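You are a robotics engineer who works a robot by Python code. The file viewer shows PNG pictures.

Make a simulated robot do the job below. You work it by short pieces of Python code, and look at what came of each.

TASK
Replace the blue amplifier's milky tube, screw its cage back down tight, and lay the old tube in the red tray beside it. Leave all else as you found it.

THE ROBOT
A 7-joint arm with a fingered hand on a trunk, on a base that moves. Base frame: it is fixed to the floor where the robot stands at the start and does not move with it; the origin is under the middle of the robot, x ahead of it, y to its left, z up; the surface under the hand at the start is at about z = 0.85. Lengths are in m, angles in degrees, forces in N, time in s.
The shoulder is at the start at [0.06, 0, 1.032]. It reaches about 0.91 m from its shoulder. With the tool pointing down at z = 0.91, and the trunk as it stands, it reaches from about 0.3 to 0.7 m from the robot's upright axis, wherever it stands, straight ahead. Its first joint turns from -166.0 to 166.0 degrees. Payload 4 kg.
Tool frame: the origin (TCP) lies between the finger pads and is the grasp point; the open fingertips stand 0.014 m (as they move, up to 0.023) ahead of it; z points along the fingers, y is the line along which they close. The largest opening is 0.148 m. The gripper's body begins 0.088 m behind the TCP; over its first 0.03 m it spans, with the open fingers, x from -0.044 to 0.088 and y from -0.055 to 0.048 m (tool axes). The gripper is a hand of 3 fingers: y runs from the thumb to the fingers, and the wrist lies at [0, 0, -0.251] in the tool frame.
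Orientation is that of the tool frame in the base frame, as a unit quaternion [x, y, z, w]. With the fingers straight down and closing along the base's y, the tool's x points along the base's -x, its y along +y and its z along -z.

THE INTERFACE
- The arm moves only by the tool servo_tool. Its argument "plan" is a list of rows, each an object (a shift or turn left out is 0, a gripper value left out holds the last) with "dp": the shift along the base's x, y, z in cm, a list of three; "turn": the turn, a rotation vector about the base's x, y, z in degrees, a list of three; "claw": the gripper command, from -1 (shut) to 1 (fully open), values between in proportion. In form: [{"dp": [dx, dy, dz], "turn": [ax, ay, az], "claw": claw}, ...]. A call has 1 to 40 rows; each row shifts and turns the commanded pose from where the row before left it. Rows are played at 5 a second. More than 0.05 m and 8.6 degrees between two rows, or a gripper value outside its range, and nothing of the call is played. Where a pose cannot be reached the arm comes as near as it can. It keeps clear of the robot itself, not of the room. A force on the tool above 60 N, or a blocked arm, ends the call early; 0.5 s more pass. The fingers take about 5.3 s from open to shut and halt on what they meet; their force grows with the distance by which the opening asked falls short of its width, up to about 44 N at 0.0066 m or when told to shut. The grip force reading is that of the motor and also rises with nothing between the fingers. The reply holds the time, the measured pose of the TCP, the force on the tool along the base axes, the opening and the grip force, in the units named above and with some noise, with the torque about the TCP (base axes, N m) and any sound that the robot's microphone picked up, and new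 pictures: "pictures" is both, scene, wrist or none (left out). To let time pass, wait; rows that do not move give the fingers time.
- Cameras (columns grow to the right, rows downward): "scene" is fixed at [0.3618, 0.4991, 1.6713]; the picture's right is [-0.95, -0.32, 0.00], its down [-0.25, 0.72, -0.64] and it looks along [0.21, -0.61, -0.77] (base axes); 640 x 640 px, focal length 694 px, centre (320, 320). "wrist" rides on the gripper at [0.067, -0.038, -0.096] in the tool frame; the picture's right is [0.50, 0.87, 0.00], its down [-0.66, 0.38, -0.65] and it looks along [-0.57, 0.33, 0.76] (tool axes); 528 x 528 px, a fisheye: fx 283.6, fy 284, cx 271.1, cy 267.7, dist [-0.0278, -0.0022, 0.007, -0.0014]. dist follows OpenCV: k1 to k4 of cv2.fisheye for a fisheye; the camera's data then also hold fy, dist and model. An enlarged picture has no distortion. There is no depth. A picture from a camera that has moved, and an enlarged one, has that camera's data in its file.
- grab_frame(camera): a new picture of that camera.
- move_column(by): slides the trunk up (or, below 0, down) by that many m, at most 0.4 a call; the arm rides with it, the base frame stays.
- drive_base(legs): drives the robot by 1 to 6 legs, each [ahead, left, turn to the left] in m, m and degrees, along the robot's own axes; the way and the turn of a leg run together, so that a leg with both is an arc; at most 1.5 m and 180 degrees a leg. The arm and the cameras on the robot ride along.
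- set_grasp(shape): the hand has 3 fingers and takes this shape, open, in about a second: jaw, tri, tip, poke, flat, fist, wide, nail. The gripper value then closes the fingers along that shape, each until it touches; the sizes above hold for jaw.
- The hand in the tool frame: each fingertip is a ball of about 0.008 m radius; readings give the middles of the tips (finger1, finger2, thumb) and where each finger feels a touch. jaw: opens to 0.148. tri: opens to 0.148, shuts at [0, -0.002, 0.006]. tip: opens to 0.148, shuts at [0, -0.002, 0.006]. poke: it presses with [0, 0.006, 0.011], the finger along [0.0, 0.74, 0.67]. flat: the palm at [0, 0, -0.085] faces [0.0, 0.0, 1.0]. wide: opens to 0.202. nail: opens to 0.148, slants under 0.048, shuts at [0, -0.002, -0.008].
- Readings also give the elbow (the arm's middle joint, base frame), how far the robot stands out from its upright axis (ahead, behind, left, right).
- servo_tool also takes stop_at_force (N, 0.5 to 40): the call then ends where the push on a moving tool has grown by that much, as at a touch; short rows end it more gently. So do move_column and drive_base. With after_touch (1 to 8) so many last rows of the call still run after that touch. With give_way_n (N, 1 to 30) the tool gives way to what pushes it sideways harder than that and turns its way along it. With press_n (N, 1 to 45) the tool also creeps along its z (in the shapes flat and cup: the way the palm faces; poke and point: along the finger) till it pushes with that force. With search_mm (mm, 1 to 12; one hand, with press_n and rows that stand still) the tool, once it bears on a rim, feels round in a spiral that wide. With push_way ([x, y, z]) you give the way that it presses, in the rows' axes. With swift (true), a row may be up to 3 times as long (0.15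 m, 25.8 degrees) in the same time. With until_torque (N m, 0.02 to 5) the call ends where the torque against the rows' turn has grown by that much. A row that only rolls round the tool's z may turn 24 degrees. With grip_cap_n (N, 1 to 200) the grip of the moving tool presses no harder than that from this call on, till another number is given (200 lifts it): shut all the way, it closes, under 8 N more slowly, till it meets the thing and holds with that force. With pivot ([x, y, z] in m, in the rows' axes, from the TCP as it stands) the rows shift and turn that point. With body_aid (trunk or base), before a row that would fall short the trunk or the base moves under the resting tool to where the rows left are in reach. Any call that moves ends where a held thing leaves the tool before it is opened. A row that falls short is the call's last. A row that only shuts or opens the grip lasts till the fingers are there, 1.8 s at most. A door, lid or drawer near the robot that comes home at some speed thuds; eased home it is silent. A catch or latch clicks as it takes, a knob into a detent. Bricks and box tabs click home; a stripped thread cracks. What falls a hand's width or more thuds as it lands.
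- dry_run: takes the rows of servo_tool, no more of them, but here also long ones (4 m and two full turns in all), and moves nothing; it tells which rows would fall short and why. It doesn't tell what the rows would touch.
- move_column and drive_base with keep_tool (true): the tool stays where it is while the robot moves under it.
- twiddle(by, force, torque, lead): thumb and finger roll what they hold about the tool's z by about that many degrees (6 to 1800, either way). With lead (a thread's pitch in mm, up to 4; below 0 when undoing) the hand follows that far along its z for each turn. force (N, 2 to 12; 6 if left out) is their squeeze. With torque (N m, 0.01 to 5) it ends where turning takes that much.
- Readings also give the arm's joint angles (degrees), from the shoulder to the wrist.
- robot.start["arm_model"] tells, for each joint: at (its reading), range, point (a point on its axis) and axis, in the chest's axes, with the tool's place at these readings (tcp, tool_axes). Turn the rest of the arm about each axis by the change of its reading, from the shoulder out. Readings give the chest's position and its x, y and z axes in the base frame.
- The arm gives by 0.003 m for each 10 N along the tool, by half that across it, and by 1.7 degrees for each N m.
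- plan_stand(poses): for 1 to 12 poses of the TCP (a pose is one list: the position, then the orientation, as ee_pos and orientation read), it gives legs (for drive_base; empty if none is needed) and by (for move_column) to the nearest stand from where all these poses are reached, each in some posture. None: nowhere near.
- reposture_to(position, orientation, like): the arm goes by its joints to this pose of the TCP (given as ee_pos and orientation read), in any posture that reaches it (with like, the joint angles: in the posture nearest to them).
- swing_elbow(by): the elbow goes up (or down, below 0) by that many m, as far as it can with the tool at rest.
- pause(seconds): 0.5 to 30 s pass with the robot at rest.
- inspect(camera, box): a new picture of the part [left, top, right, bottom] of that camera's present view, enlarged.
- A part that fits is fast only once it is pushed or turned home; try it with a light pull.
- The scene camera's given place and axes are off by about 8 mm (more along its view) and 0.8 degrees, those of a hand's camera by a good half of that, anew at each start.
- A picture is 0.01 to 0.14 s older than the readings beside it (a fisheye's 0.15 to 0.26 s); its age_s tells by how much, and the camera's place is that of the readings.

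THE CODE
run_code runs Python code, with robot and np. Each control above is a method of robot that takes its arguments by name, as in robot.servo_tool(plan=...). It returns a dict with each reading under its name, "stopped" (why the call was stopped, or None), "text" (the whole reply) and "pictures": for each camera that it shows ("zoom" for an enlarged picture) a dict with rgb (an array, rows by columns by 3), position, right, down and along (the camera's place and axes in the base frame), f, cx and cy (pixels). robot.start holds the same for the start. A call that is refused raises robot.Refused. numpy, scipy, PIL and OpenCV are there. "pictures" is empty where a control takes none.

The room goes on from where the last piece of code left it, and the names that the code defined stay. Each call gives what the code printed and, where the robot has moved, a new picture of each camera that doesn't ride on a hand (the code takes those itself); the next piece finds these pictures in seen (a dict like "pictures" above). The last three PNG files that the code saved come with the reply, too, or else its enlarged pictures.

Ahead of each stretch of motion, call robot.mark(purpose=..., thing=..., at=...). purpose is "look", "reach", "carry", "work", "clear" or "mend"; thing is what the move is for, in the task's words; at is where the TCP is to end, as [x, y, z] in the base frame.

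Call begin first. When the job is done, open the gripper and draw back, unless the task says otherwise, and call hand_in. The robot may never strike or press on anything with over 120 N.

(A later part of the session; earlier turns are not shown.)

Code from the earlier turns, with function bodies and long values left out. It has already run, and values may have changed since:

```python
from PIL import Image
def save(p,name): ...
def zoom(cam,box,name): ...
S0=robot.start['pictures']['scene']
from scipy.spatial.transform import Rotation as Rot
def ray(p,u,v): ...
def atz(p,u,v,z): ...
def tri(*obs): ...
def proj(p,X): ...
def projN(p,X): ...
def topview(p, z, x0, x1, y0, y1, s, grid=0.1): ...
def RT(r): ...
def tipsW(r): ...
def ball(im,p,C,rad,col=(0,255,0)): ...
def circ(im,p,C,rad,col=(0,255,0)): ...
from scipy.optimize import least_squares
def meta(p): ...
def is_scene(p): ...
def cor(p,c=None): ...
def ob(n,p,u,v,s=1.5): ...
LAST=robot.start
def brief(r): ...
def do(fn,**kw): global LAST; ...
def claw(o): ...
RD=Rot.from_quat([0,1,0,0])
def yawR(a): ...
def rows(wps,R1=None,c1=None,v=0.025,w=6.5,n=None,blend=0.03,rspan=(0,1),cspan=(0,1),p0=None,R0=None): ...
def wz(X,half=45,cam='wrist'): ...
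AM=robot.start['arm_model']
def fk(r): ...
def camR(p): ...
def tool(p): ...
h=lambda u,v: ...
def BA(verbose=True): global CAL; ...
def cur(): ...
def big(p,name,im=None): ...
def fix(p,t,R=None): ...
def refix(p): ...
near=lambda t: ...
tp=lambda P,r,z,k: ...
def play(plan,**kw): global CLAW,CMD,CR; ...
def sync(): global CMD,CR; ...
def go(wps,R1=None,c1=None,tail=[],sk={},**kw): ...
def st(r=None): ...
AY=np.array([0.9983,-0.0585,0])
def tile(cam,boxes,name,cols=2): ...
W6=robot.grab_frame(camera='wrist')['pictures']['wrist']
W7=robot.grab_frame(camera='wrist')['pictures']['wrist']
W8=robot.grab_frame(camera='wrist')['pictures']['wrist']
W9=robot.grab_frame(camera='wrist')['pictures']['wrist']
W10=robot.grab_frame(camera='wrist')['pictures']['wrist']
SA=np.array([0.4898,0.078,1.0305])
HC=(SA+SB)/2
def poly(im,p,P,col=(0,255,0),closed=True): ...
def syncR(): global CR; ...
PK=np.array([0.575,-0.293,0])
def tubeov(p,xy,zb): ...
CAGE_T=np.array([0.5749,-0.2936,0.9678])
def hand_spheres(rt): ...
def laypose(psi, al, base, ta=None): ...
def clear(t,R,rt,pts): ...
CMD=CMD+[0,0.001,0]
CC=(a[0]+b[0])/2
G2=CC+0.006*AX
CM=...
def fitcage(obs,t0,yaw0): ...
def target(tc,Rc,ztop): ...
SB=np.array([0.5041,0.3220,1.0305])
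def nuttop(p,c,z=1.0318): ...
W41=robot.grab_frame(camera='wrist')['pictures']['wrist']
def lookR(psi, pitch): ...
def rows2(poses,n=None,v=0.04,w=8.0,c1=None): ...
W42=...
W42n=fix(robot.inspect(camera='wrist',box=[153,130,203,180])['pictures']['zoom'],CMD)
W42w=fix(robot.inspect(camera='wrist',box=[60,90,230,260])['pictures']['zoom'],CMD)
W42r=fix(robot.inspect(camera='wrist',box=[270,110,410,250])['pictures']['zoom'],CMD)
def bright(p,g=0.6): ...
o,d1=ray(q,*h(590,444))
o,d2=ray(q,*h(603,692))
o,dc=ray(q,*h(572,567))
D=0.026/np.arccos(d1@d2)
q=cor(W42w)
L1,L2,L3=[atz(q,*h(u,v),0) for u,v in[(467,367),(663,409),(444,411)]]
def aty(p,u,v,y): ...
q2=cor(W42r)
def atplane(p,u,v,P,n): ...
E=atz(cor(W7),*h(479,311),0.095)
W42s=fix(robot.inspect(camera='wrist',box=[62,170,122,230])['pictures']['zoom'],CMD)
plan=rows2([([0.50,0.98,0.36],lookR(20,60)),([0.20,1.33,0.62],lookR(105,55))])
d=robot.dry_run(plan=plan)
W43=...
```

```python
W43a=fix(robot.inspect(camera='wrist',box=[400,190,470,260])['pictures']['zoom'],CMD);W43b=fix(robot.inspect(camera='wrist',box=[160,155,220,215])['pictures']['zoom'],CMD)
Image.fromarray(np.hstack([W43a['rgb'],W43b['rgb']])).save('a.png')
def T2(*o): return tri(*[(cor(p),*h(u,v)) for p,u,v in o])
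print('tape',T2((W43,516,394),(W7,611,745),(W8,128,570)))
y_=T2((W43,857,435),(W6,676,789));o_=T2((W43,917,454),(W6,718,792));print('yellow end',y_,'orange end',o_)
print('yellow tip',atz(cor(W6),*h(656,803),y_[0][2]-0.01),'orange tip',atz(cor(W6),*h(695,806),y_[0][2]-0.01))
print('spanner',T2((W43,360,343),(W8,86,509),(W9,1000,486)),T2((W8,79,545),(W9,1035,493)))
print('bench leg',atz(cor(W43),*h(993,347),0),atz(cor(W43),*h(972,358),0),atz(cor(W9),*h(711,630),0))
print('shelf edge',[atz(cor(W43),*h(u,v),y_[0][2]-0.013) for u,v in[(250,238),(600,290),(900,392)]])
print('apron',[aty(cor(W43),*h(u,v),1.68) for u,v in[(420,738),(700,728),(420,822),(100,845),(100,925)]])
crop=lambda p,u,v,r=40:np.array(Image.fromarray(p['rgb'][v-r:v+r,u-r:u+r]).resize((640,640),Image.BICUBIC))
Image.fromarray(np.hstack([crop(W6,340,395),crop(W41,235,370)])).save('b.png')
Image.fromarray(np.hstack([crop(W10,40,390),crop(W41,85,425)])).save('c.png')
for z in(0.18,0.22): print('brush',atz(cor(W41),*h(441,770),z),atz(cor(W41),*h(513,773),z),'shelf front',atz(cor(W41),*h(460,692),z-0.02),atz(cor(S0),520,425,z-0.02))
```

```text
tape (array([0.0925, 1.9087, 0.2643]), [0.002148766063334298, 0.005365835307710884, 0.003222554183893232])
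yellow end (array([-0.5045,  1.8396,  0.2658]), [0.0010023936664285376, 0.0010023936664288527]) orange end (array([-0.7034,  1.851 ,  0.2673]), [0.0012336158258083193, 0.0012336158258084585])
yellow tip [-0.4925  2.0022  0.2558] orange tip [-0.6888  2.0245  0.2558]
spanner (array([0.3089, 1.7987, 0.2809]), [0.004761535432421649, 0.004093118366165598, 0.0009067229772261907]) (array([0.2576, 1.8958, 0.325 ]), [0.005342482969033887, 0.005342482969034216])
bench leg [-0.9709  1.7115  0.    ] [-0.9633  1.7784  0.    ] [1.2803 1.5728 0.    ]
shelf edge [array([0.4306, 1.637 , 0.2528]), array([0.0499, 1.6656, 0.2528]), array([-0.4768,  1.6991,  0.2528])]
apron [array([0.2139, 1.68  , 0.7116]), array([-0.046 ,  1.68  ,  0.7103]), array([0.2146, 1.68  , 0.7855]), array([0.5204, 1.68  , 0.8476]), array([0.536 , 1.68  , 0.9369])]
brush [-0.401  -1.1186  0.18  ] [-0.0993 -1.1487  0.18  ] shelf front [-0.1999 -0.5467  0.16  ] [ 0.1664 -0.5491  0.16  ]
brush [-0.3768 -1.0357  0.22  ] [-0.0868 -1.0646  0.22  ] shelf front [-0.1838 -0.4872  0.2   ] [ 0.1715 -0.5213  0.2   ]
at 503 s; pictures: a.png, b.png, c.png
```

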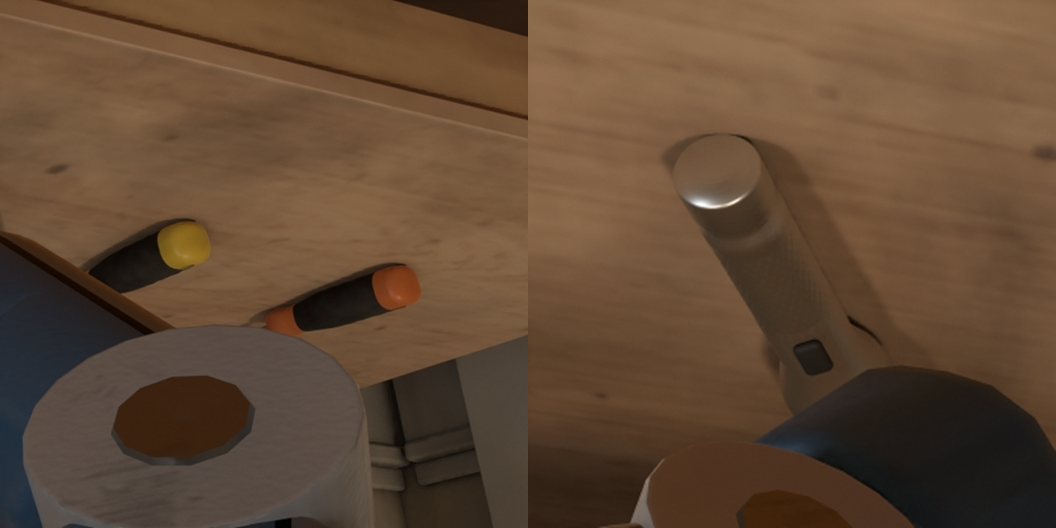

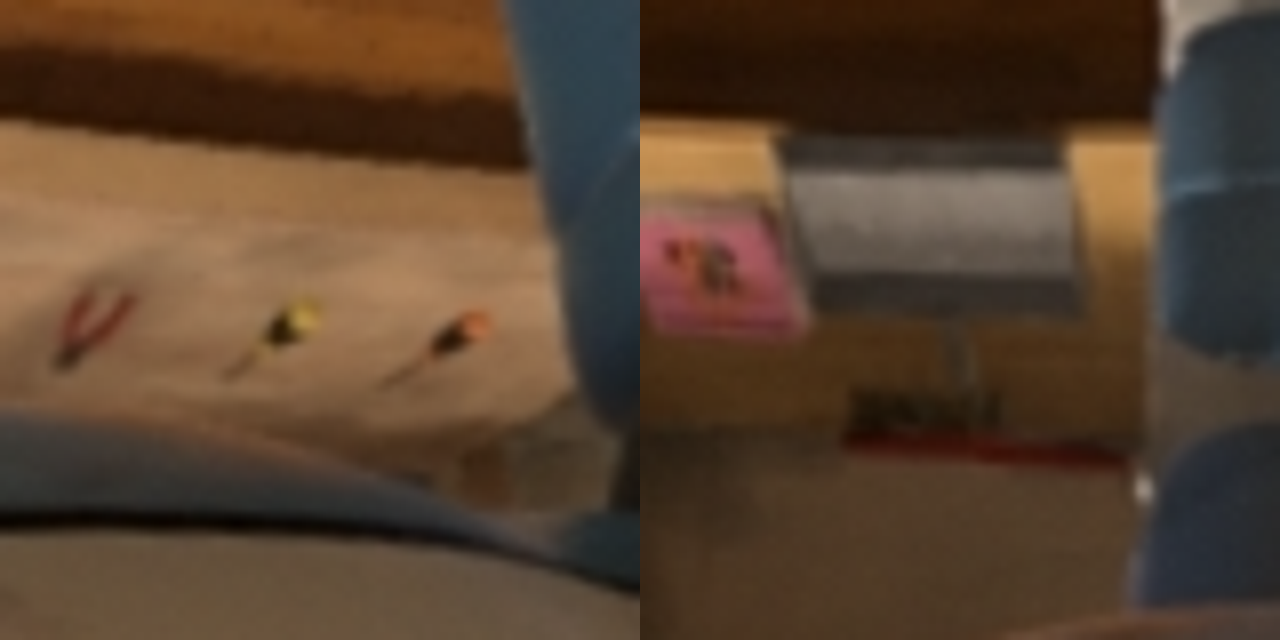

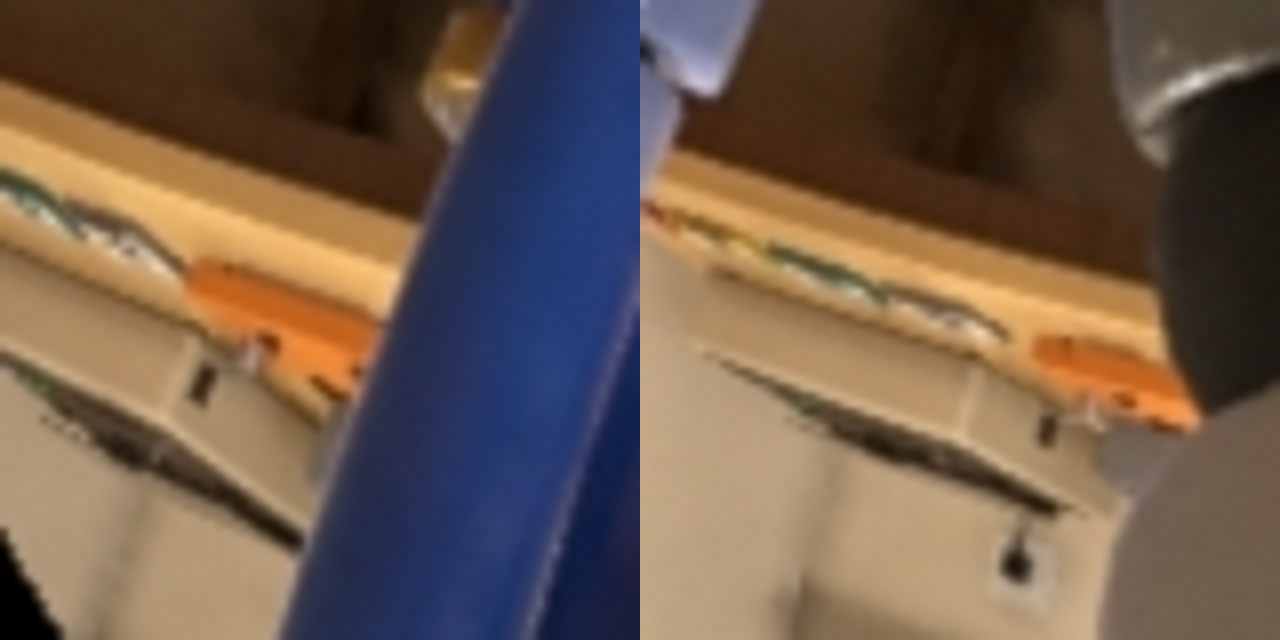

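```python
def stickR(psi,pitch,top='f1'):
    ps=np.radians(psi);ax=np.array([np.sin(ps),-np.cos(ps),0])
    return Rot.from_rotvec(ax*np.radians(90-pitch))*yawR(psi-150 if top=='f1' else psi+90)
for top in('f1','th'):
    for pitch,z in((15,0.054),(10,0.042),(7,0.04)):
        ps=[[0.455,0.33,z]+list(stickR(5,pitch,top).as_quat()),[0.46,0.48,z]+list(stickR(20,pitch,top).as_quat())]
        print(top,pitch,robot.plan_stand(poses=ps)['text'].replace('\n',' '))
    print(top,'pick',robot.plan_stand(poses=[[-0.70,1.86,0.275]+list(stickR(86,40,top).as_quat()),[-0.70,1.75,0.42]+list(stickR(86,40,top).as_quat())])['text'].replace('\n',' '))
# own kinematics, for choosing postures
AP=np.array(AM['point']);AA=np.array(AM['axis']);AA/=np.linalg.norm(AA,axis=1)[:,None];LO,HI=np.array(AM['range']).T
def FK(q):
    M=np.eye(4);J=[]
    for a,p,ax in zip(np.array(q)-AM['at'],AP,AA):
        J.append(M[:3,:3]@p+M[:3,3])
        R=Rot.from_rotvec(ax*np.radians(a)).as_matrix();A=np.eye(4);A[:3,:3]=R;A[:3,3]=p-R@p;M=M@A
    return M[:3,:3]@AM['tcp']+M[:3,3],Rot.from_matrix(M[:3,:3])*RD,np.array(J)
def IK(t,R,base,q0,w=0.0004):
    H=Rot.from_euler('z',base[3],degrees=True);tl=H.inv().apply(np.array(t)-base[:3]);Rl=H.inv()*R
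    def f(q):
        p,Q,_=FK(q);return np.r_[(p-tl)*100,(Q*Rl.inv()).as_rotvec()*30,(q-q0)*w]
    s=least_squares(f,np.clip(q0,LO+1.1,HI-1.1),bounds=(LO+1,HI-1));return s.x,np.linalg.norm(s.fun[:6]),H.apply(FK(s.x)[2])+base[:3]
for bx in(-0.2,-0.25,-0.3,-0.35):
    for pitch,z in((10,0.042),(7,0.04)):
        q,e,J=IK([0.455,0.35,z],stickR(5,pitch),np.array([bx,0.35,0.567,0]),np.array([0,115,0,50,0,-70,20.]));print(bx,pitch,q.round(0),round(e,2),J[3],J[5])
```

```text
f1 15 legs: [[0.075, -0.375, 0.0]] by: 0.0
f1 10 legs: None by: None
f1 7 legs: None by: None
f1 pick legs: [[-0.375, 0.45, 0.0]] by: 0.0
th 15 legs: [[0.075, -0.375, 0.0]] by: 0.0
th 10 legs: None by: None
th 7 legs: None by: None
th pick legs: [[-0.3, 0.525, 0.0]] by: 0.0
-0.2 10 [  9. 112.   6.  65. -16. -76.  55.] 0.0 [0.1543 0.3067 0.4055] [0.209  0.3285 0.0855]
-0.2 7 [  8. 115.   5.  61. -15. -78.  56.] 0.0 [0.1457 0.3118 0.3896] [0.2071 0.3283 0.0705]
-0.25 10 [  7. 115.   6.  52. -14. -66.  58.] 0.0 [0.0973 0.3187 0.391 ] [0.209  0.3285 0.0855]
-0.25 7 [  3. 117.   0.  49.  -9. -69.  62.] 0.51 [0.0929 0.3346 0.3819] [0.206  0.3286 0.0769]
-0.3 10 [  3. 117.   0.  40.  -9. -56.  64.] 1.22 [0.043  0.3367 0.3819] [0.2049 0.3293 0.0997]
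-0.3 7 [  3. 117.   0.  41.  -9. -59.  63.] 2.21 [0.043  0.3368 0.3819] [0.1996 0.3296 0.0968]
-0.35 10 [  2. 117.   0.  32.  -9. -46.  65.] 3.62 [-0.0069  0.3388  0.3819] [0.1922 0.3311 0.1246]
-0.35 7 [  2. 117.   0.  33.  -9. -49.  64.] 4.51 [-0.0069  0.3389  0.3819] [0.1865 0.3314 0.1204]
at 503 s; pictures: scene
```

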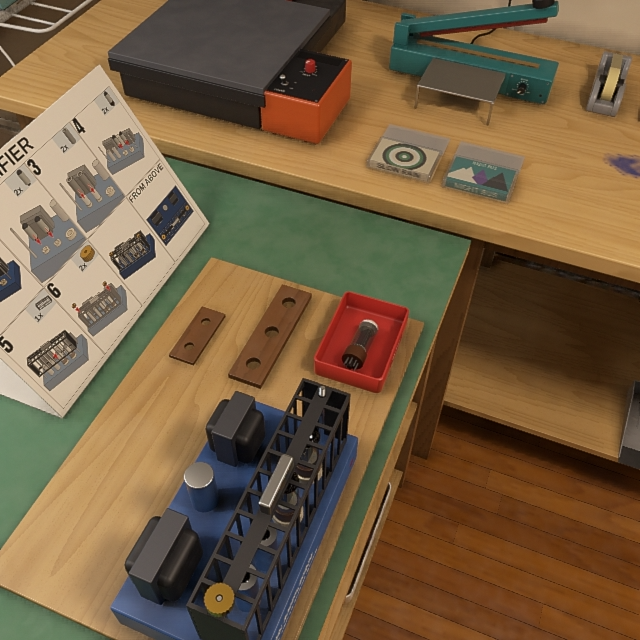

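```python
st()
r=robot.grab_frame(camera='wrist'); pw=r['pictures']['wrist']
big(pw,'w.png')
r=robot.grab_frame(camera='scene'); ps=r['pictures']['scene']
big(ps,'s.png')
print(r['text'])
```

```text
time: 502.7; ee_pos: [0.1999, 1.3278, 0.6202]; wrist_force: [0.2, 0.5, 0.0]; wrist_torque: [0.0, -0.02, -0.03]; opening: 0.059; finger_force: 0.0; fingertips: [[0.0323, 0.0185, 0.006], [-0.0336, 0.0192, 0.0053], [-0.0008, -0.0381, 0.006]]; joint angles: [-96.2, 63.7, -93.5, 86.1, -81.0, -98.2, 27.1]; joints allow a turn about the tool's z of: [140.0, -200.0]
  cam [0.1994 1.3269 0.6195] fk [0.1994 1.3286 0.6182] CMD [0.1996 1.328  0.619 ] rot [ 34.64 -14.09  72.21] chest z 0.6298
taken
at 503 s; pictures: w.png, s.png
```

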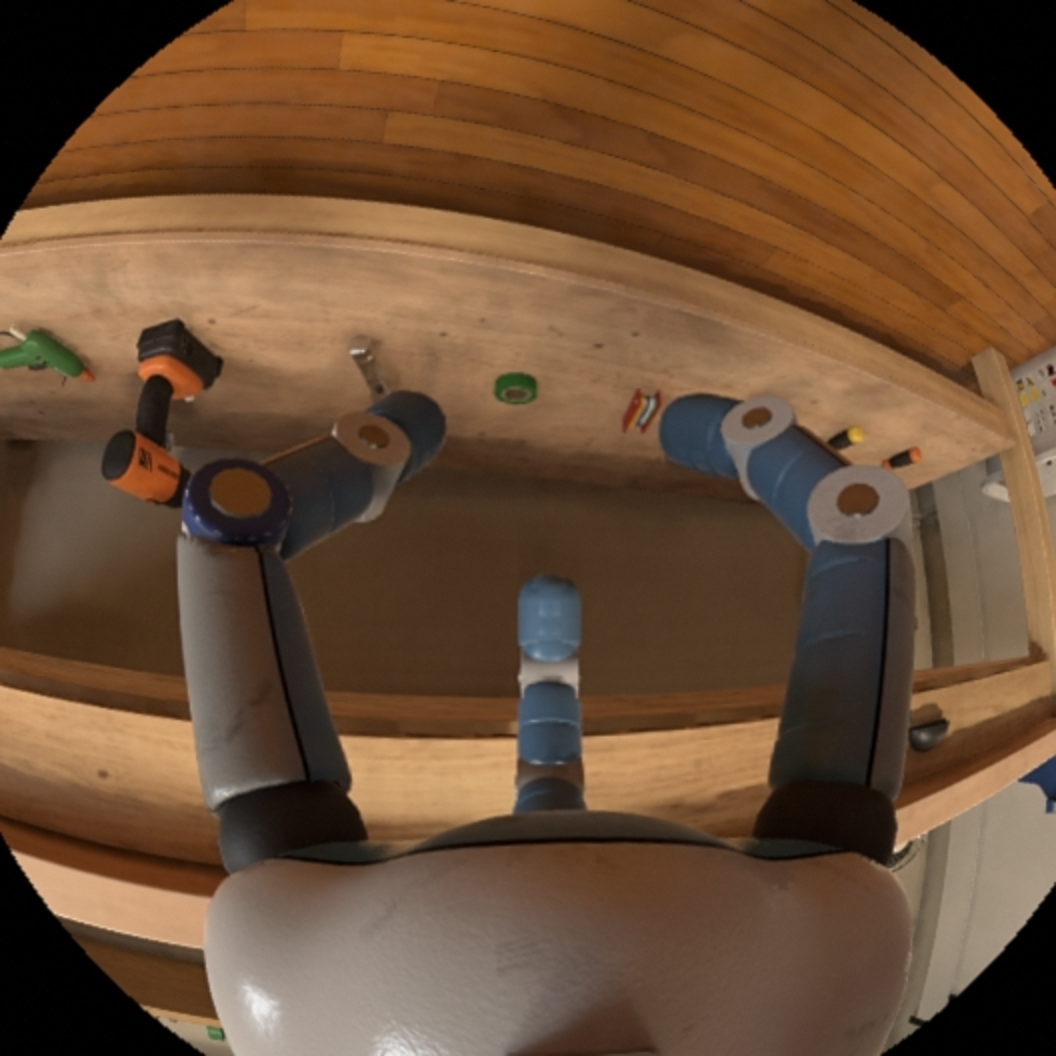

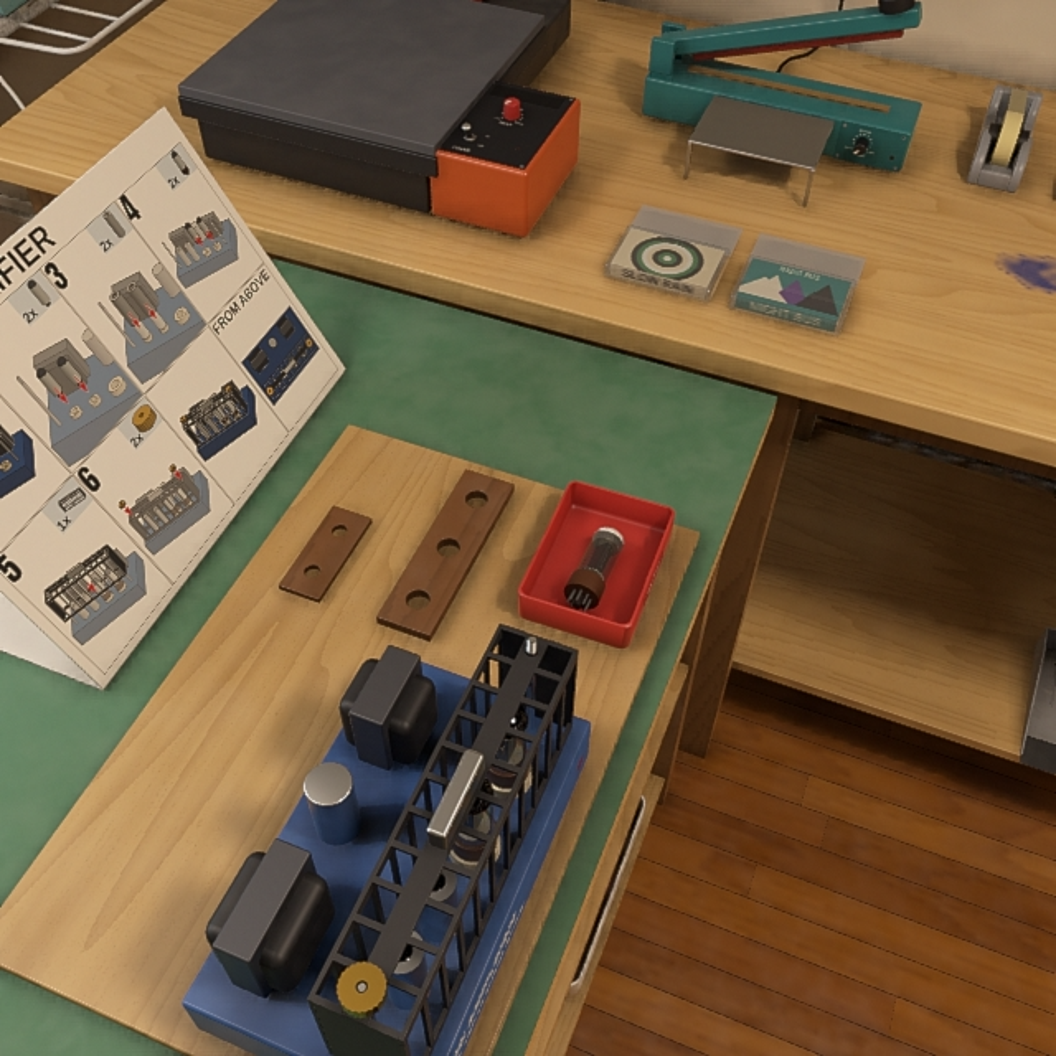

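```python
cs=cor(ps) if False else None
k=640/1056
for u,v in [(490,474),(404,632),(466,471),(514,479),(353,511),(300,594)]:
    print((u,v),atz(ps,u*k,v*k,0.868))
tile('wrist',[[150,150,230,230],[290,170,370,250],[400,190,480,270],[0,150,100,250]],'t.png',2)
```

```text
(490, 474) [ 0.6345 -0.1927  0.868 ]
(404, 632) [0.6414 0.0029 0.868 ]
(466, 471) [ 0.6576 -0.189   0.868 ]
(514, 479) [ 0.6107 -0.194   0.868 ]
(353, 511) [ 0.739 -0.108  0.868]
(300, 594) [ 0.7432 -0.0052  0.868 ]
at 503 s; pictures: t.png
```

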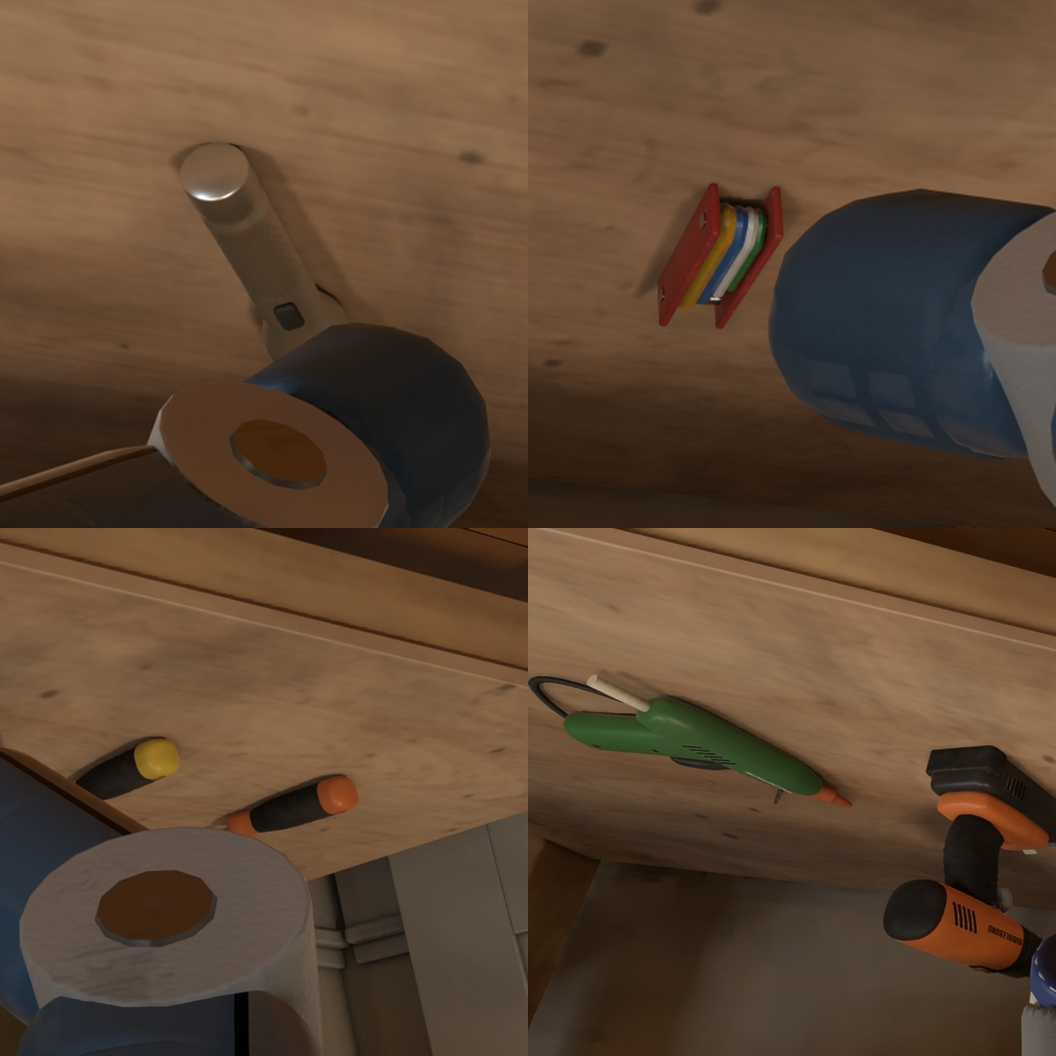

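```python
print(LAST['text'])
print(AM)
print(LO,HI)
cw=cor(pw)
for u,v in [(700,10),(900,60),(1000,180),(1050,300),(1040,350),(990,355),(500,5),(250,10)]:
    print((u,v),atz(cw,*h(u,v),0.0))
for u,v in [(572,483),(675,505),(632,622),(518,595)]:
    print((u,v),atz(cor(ps),u*k,v*k,0.89))
```

```text
time: 502.7
ee_pos: [0.1999, 1.3278, 0.6202]
orientation: [-0.579, 0.758, 0.279, 0.112]
wrist_force: [0.2, 0.5, 0.0]
wrist_torque: [0.0, -0.02, -0.03]
opening: 0.059
finger_force: 0.0
shape: tip
fingertips: [[0.0323, 0.0185, 0.006], [-0.0336, 0.0192, 0.0053], [-0.0008, -0.0381, 0.006]]
joint angles: [-96.2, 63.7, -93.5, 86.1, -81.0, -98.2, 27.1]
elbow: [-0.0796, 1.1104, 0.7819]
joints allow a turn about the tool's z of: [140.0, -200.0]
trunk travel left (down, up): [-0.067, 0.523]
robot x, y, heading: [-0.1419, 0.8073, -0.6]
stands out: [0.426, 0.32, 0.569, 0.321]
chest position: [-0.1424, 0.8111, 0.6298]
chest axes: [[1.0, -0.008, -0.0001], [0.008, 1.0, -0.0003], [0.0001, 0.0003, 1.0]]
{'at': [7.69, 1.6, -1.87, 96.63, 0.05, 81.78, -99.57], 'range': [[-164.0, 164.0], [-84.0, 118.0], [-147.0, 147.0], [2.0, 147.0], [-164.0, 164.0], [-115.0, 115.0], [-172.0, 172.0]], 'point': [[0.06, 0.0, -0.1617], [0.06, -0.0001, 0.0002], [0.0628, -0.0004, 0.1011], [0.1053, -0.0074, 0.3356], [0.2114, -0.0252, 0.357], [0.426, -0.0614, 0.3255], [0.426, -0.0614, 0.2555]], 'axis': [[0.0, 0.0001, -1.0], [0.1337, 0.991, 0.0001], [0.0276, -0.0038, 0.9996], [0.166, 0.9861, -0.0009], [0.9759, -0.1644, -0.1432], [0.1661, 0.9861, 0.0], [-0.0001, 0.0, -1.0]], 'slides': [False, False, False, False, False, False, False], 'tcp': [0.426, -0.0614, 0.0748], 'tool_axes': [[-1.0, -0.0001, 0.0001], [-0.0001, 1.0, 0.0], [-0.0001, 0.0, -1.0]]}
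[-164.  -84. -147.    2. -164. -115. -172.] [164. 118. 147. 147. 164. 115. 172.]
(700, 10) [0.0091 1.3916 0.    ]
(900, 60) [-0.2424  1.3189  0.    ]
(1000, 180) [-0.5333  1.3737  0.    ]
(1050, 300) [-0.9294  1.4996  0.    ]
(1040, 350) [-1.109   1.6322  0.    ]
(990, 355) [-0.998   1.7385  0.    ]
(500, 5) [0.219  1.4567 0.    ]
(250, 10) [0.5064 1.4768 0.    ]
(572, 483) [ 0.54   -0.1893  0.89  ]
(675, 505) [ 0.4447 -0.1943  0.89  ]
(632, 622) [ 0.447  -0.0575  0.89  ]
(518, 595) [ 0.5448 -0.0529  0.89  ]
at 503 s; pictures: none, as the robot has not moved
```

```python
robot.mark(purpose='mend',thing='a stick to fetch the dropped cage nut',at=[0.2,1.328,1.02])
r=do('move_column',by=0.4);print(r['stopped']);syncR();st()
pw2=robot.grab_frame(camera='wrist')['pictures']['wrist']
Image.fromarray(pw2['rgb'][::-1,::-1]).resize((1056,1056),Image.LANCZOS).save('w.png')
```

```text
None
time: 508.2; ee_pos: [0.2001, 1.3278, 1.0179]; wrist_force: [0.6, -0.3, -0.3]; wrist_torque: [-0.01, -0.03, 0.02]; opening: 0.059; finger_force: 0.1; fingertips: [[0.0323, 0.0185, 0.006], [-0.0336, 0.0192, 0.0053], [-0.0008, -0.0381, 0.006]]; joint angles: [-96.1, 63.5, -93.3, 86.1, -81.1, -98.1, 27.1]
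  cam [0.2003 1.3283 1.0194] fk [0.1993 1.3279 1.0179] CMD [0.1998 1.328  1.0183] rot [ 34.76 -14.21  72.08] chest z 1.0291
at 508 s; pictures: scene, w.png
```

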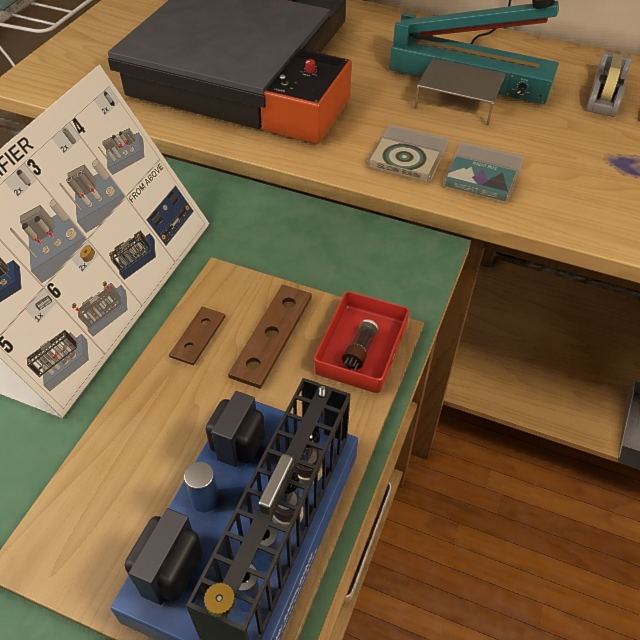

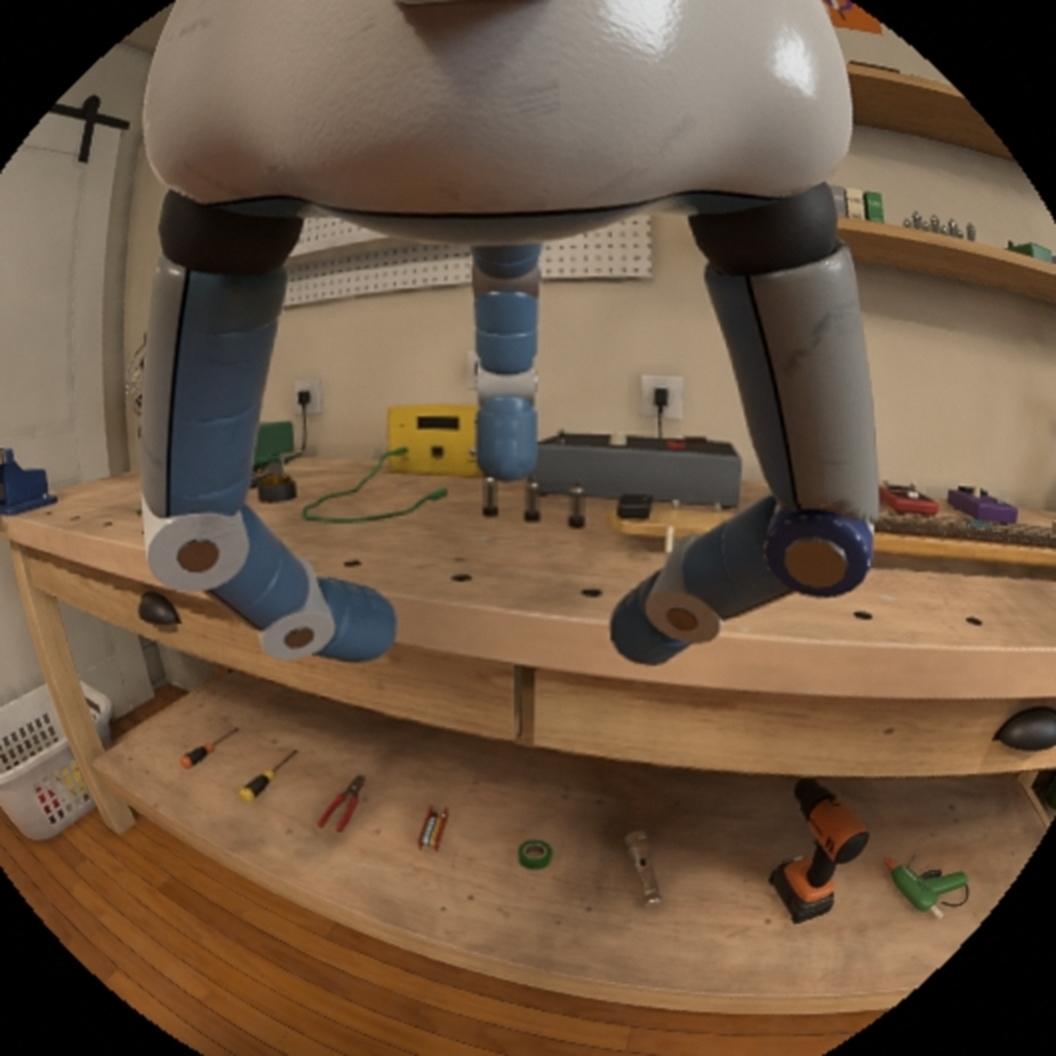

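```python
def fb(l,t,r_,b): return [528-r_//2,528-b//2,528-l//2,528-t//2]
zs=tile('wrist',[fb(160,690,320,850),fb(590,800,710,920),fb(580,440,760,620),fb(200,400,380,580)],'t.png',2)
```

```text
at 508 s; pictures: t.png
```

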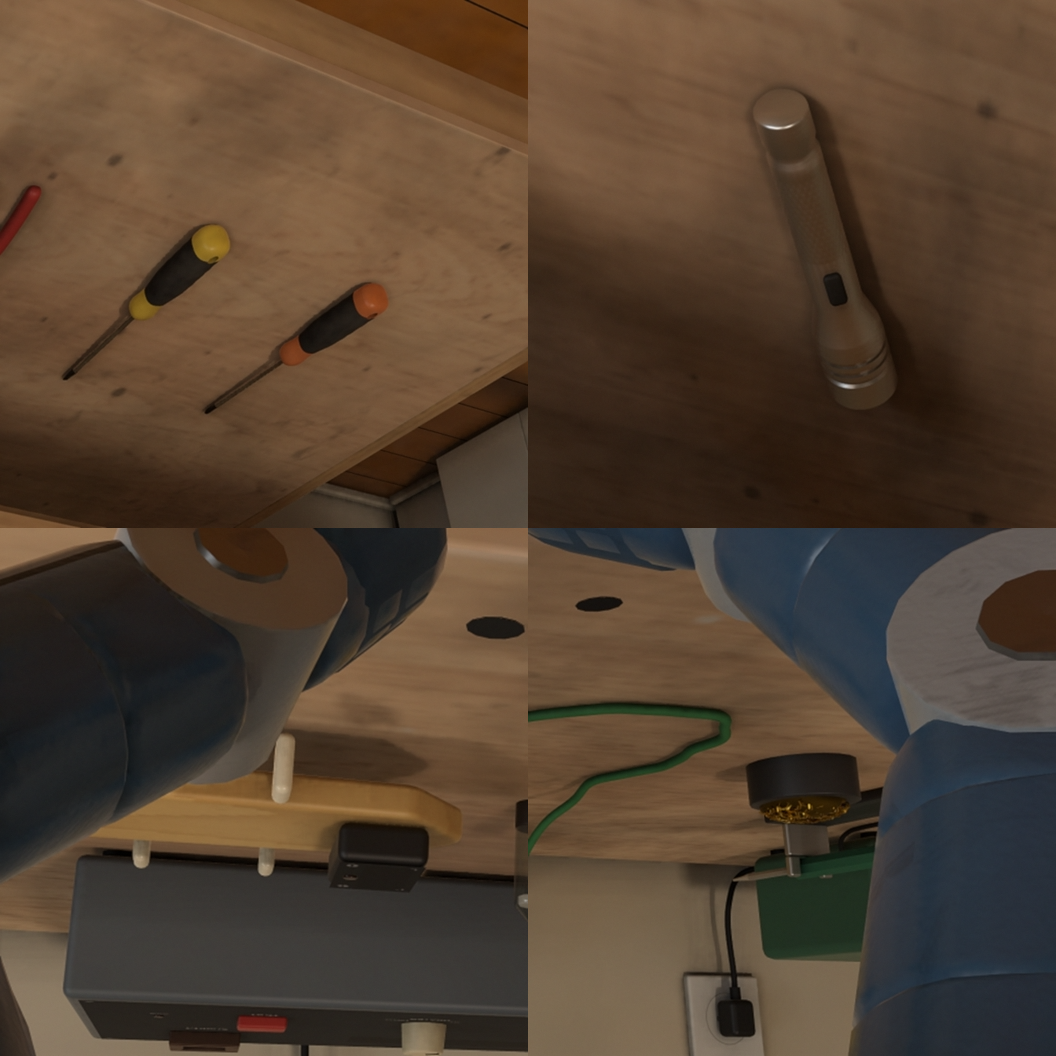

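```python
z0=cor(zs[0])
for nm,(a,b) in {'orange':((378,293),(206,412)),'yellow':((217,234),(63,378))}.items():
    A=atz(z0,*a,0.267);B=atz(z0,*b,0.267);B2=atz(z0,*b,0.256);print(nm,A,B,np.linalg.norm(A-B),np.linalg.norm(A-B2))
z1=cor(zs[1]);A=atz(z1,782-528,108,0.27);B=atz(z1,864-528,383,0.272);print('torch',A,B,np.linalg.norm(A-B))
cs=cor(ps)
for u,v in [(501,625),(577,650),(311,1001)]:
    print((u,v),atz(cs,u*k,v*k,1.0185))
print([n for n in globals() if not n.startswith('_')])
```

```text
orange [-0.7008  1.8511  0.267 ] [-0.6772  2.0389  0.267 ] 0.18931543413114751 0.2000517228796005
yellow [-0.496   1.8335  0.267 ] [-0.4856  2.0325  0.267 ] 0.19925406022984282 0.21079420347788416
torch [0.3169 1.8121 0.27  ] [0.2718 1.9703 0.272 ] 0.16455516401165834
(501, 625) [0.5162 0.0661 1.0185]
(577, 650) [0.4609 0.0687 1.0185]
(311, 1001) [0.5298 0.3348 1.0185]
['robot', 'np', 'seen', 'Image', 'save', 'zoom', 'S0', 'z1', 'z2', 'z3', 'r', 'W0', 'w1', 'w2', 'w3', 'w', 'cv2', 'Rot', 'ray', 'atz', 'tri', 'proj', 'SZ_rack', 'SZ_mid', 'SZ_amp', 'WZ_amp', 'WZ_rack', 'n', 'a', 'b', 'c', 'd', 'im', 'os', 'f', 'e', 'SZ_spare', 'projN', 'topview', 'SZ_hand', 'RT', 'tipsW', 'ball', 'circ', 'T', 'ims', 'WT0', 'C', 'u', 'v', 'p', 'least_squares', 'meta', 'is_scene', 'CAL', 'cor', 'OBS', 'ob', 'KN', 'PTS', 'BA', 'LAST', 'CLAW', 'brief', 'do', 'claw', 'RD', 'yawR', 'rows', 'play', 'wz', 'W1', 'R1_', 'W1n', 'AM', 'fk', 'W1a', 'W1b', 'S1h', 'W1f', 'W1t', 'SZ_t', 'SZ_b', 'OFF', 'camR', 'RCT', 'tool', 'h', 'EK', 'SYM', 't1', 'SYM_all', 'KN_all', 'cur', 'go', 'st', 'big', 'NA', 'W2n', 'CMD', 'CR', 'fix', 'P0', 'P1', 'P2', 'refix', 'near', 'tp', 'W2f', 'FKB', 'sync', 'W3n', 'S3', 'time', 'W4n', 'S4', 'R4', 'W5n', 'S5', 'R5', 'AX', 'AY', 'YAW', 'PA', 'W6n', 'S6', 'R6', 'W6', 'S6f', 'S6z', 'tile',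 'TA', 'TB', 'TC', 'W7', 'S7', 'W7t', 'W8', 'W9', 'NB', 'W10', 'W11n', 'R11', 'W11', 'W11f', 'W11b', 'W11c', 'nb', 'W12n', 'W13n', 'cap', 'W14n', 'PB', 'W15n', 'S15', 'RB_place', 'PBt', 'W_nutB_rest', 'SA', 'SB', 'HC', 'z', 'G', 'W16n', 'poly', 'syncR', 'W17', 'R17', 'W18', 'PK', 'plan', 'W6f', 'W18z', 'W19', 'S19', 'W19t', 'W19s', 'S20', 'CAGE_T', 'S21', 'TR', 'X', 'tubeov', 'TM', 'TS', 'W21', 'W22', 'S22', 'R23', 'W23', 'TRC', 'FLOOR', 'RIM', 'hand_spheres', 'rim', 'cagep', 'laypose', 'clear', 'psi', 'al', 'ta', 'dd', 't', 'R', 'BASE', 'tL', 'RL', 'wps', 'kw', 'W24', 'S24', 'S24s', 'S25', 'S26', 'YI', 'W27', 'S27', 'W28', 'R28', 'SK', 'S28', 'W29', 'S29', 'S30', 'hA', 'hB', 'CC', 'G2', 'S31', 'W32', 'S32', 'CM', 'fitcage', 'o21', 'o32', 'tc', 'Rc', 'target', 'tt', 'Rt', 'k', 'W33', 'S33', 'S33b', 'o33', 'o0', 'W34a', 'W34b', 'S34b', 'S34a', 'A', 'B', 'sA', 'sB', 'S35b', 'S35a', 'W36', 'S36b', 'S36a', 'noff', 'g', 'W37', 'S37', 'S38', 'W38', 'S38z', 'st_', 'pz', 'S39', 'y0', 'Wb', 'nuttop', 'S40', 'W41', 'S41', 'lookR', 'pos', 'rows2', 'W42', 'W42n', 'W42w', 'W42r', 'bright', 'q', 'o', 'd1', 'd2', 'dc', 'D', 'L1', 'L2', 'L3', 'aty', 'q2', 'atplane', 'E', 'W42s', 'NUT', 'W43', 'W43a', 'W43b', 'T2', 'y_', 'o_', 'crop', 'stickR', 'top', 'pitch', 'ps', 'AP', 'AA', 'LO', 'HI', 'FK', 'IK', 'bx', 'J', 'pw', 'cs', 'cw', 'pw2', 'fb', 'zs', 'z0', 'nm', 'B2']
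at 508 s; pictures: none, as the robot has not moved
```

```python
za=cor(robot.inspect(camera='wrist',box=[150,150,230,230])['pictures']['zoom'])
za=dict(za);za['position']=za['position']+np.array([0,0,-0.3993])
zb=cor(zs[1])
K=tri((za,469,157),(zb,459,110));print('knot',K)
print('knot2',tri((za,308,111),(zb,330,55)))
print('tail',tri((za,215,172),(zb,254,108)))
print('switch',tri((za,288,316),(zb,307,289)))
print(za['f'],zb['f'])
zz=tile('wrist',[fb(860,470,1056,666),fb(600,780,690,870),fb(300,760,390,850),fb(870,830,990,950)],'t.png',2)
Image.open('t.png').rotate(180).save('t.png')
```

```text
knot (array([0.2106, 1.7936, 0.2588]), [0.0012493522559614881, 0.0012493522559614567])
knot2 (array([0.2779, 1.7885, 0.2523]), [0.0015143348099799394, 0.0015143348099798378])
tail (array([0.3147, 1.8092, 0.274 ]), [0.001791125685920096, 0.0017911256859201663])
switch (array([0.2863, 1.8897, 0.2933]), [0.0019181327675526596, 0.0019181327675527546])
1529.6 1410.4
at 508 s; pictures: t.png
```

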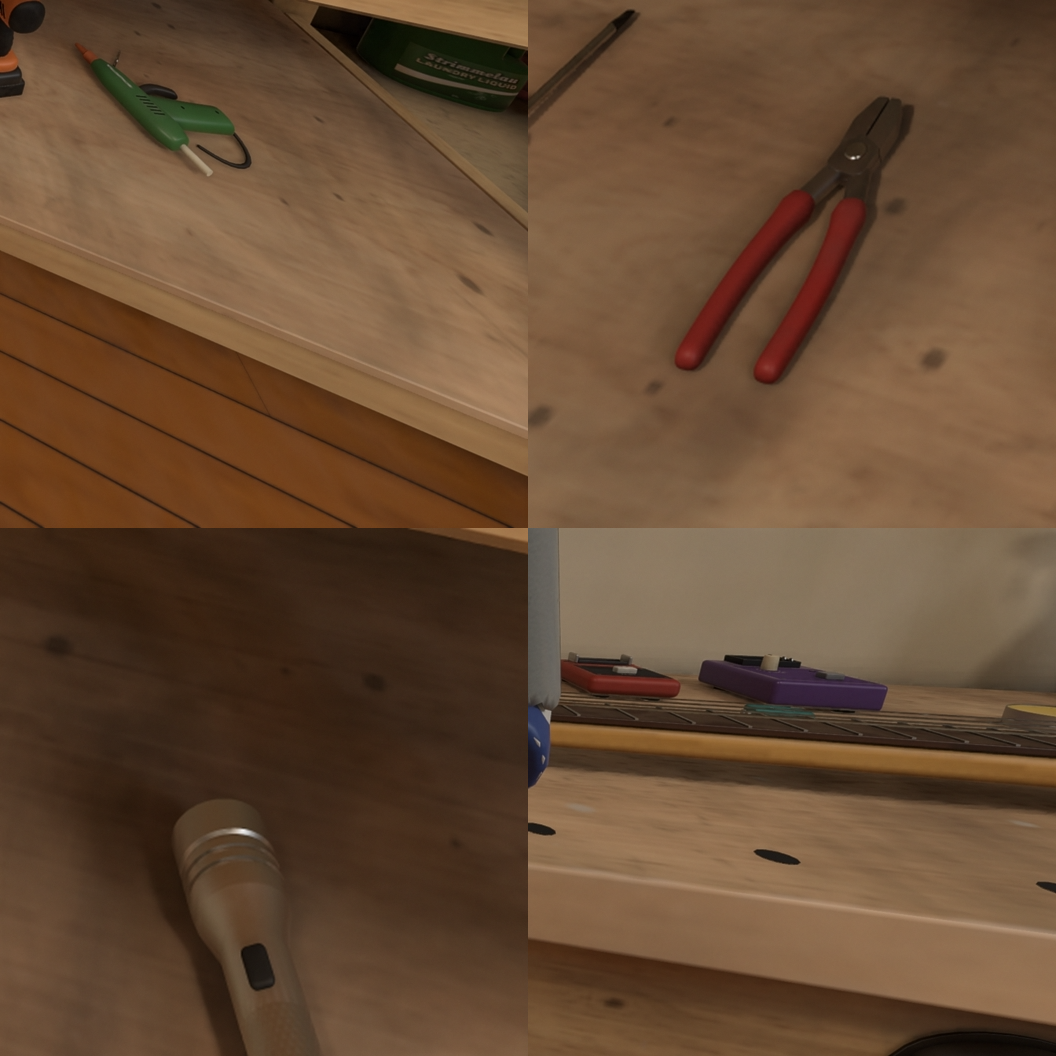

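```python
zc=tile('scene',[[275,370,375,470],[240,430,340,530],[170,540,270,640],[200,480,300,580]],'t.png',2)
print(CM); print(CAGE_T, PK, HC, SA, SB, CC, G2)
```

```text
{'hA': [0, -0.1223, 0], 'hB': [0, 0.1223, 0], 'tAf': [-0.029, -0.135, 0], 'tAt': [0.029, -0.135, 0], 'tBf': [-0.029, 0.135, 0], 'tBt': [0.029, 0.135, 0], 'bAf': [-0.029, -0.135, -0.1018], 'bBf': [-0.029, 0.135, -0.1018], 'bBt': [0.029, 0.135, -0.1018], 'bAt': [0.029, -0.135, -0.1018]}
[ 0.5749 -0.2936  0.9678] [ 0.575 -0.293  0.   ] [0.4968 0.2001 1.0305] [0.4898 0.078  1.0305] [0.5041 0.322  1.0305] [ 0.5735 -0.2962  0.9502] [ 0.5738 -0.2902  0.9502]
at 508 s; pictures: t.png
```

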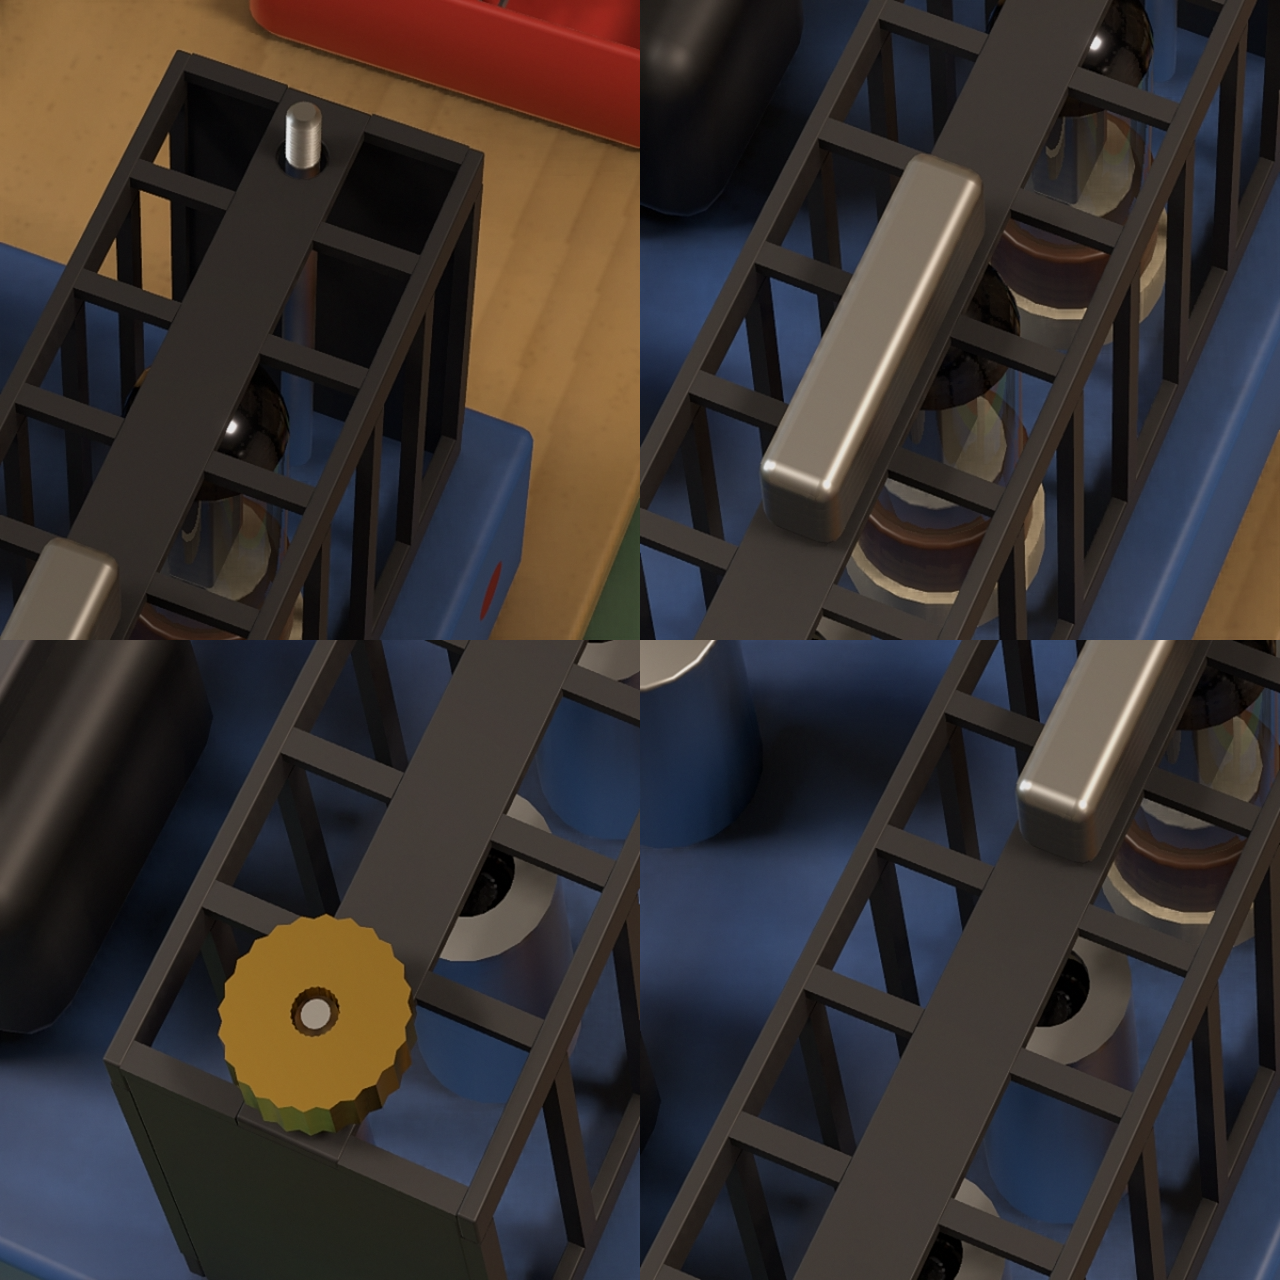

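```python
def PS(poses):
    r=robot.plan_stand(poses=[list(map(float,t))+list(map(float,R.as_quat())) for t,R in poses]);return r['text'].replace('\n','; ')[:200]
print('down',PS([([0.33,0.40,0.0175],yawR(0))]))
for psi in (86.65,-93.35,-3.35):
  for pitch,z in ((5,0.04),(8,0.045),(12,0.05),(15,0.03),(20,0.03),(30,0.03),(40,0.03)):
    print(psi,pitch,z,PS([([0.38,0.28,z],stickR(psi,pitch,'th'))]))
```

```text
down legs: [[0.15, -0.15, 0.0]]; by: -0.4
86.65 5 0.04 legs: None; by: None
86.65 8 0.045 legs: None; by: None
86.65 12 0.05 legs: None; by: None
86.65 15 0.03 legs: None; by: None
86.65 20 0.03 legs: [[0.225, -0.6, 0.0]]; by: -0.4
86.65 30 0.03 legs: [[0.225, -0.825, 0.0]]; by: -0.4
86.65 40 0.03 legs: [[0.15, -0.675, 0.0]]; by: -0.4
-93.35 5 0.04 legs: None; by: None
-93.35 8 0.045 legs: None; by: None
-93.35 12 0.05 legs: None; by: None
-93.35 15 0.03 legs: None; by: None
-93.35 20 0.03 legs: [[0.225, -0.225, 0.0]]; by: -0.4
-93.35 30 0.03 legs: [[0.225, -0.225, 0.0]]; by: -0.4
-93.35 40 0.03 legs: [[0.225, -0.225, 0.0]]; by: -0.4
-3.35 5 0.04 legs: None; by: None
-3.35 8 0.045 legs: None; by: None
-3.35 12 0.05 legs: None; by: None
-3.35 15 0.03 legs: None; by: None
-3.35 20 0.03 legs: [[0.075, -0.3, 0.0]]; by: -0.4
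-3.35 30 0.03 legs: [[0.075, -0.3, 0.0]]; by: -0.4
-3.35 40 0.03 legs: [[0.075, -0.3, 0.0]]; by: -0.4
at 508 s; pictures: scene
```

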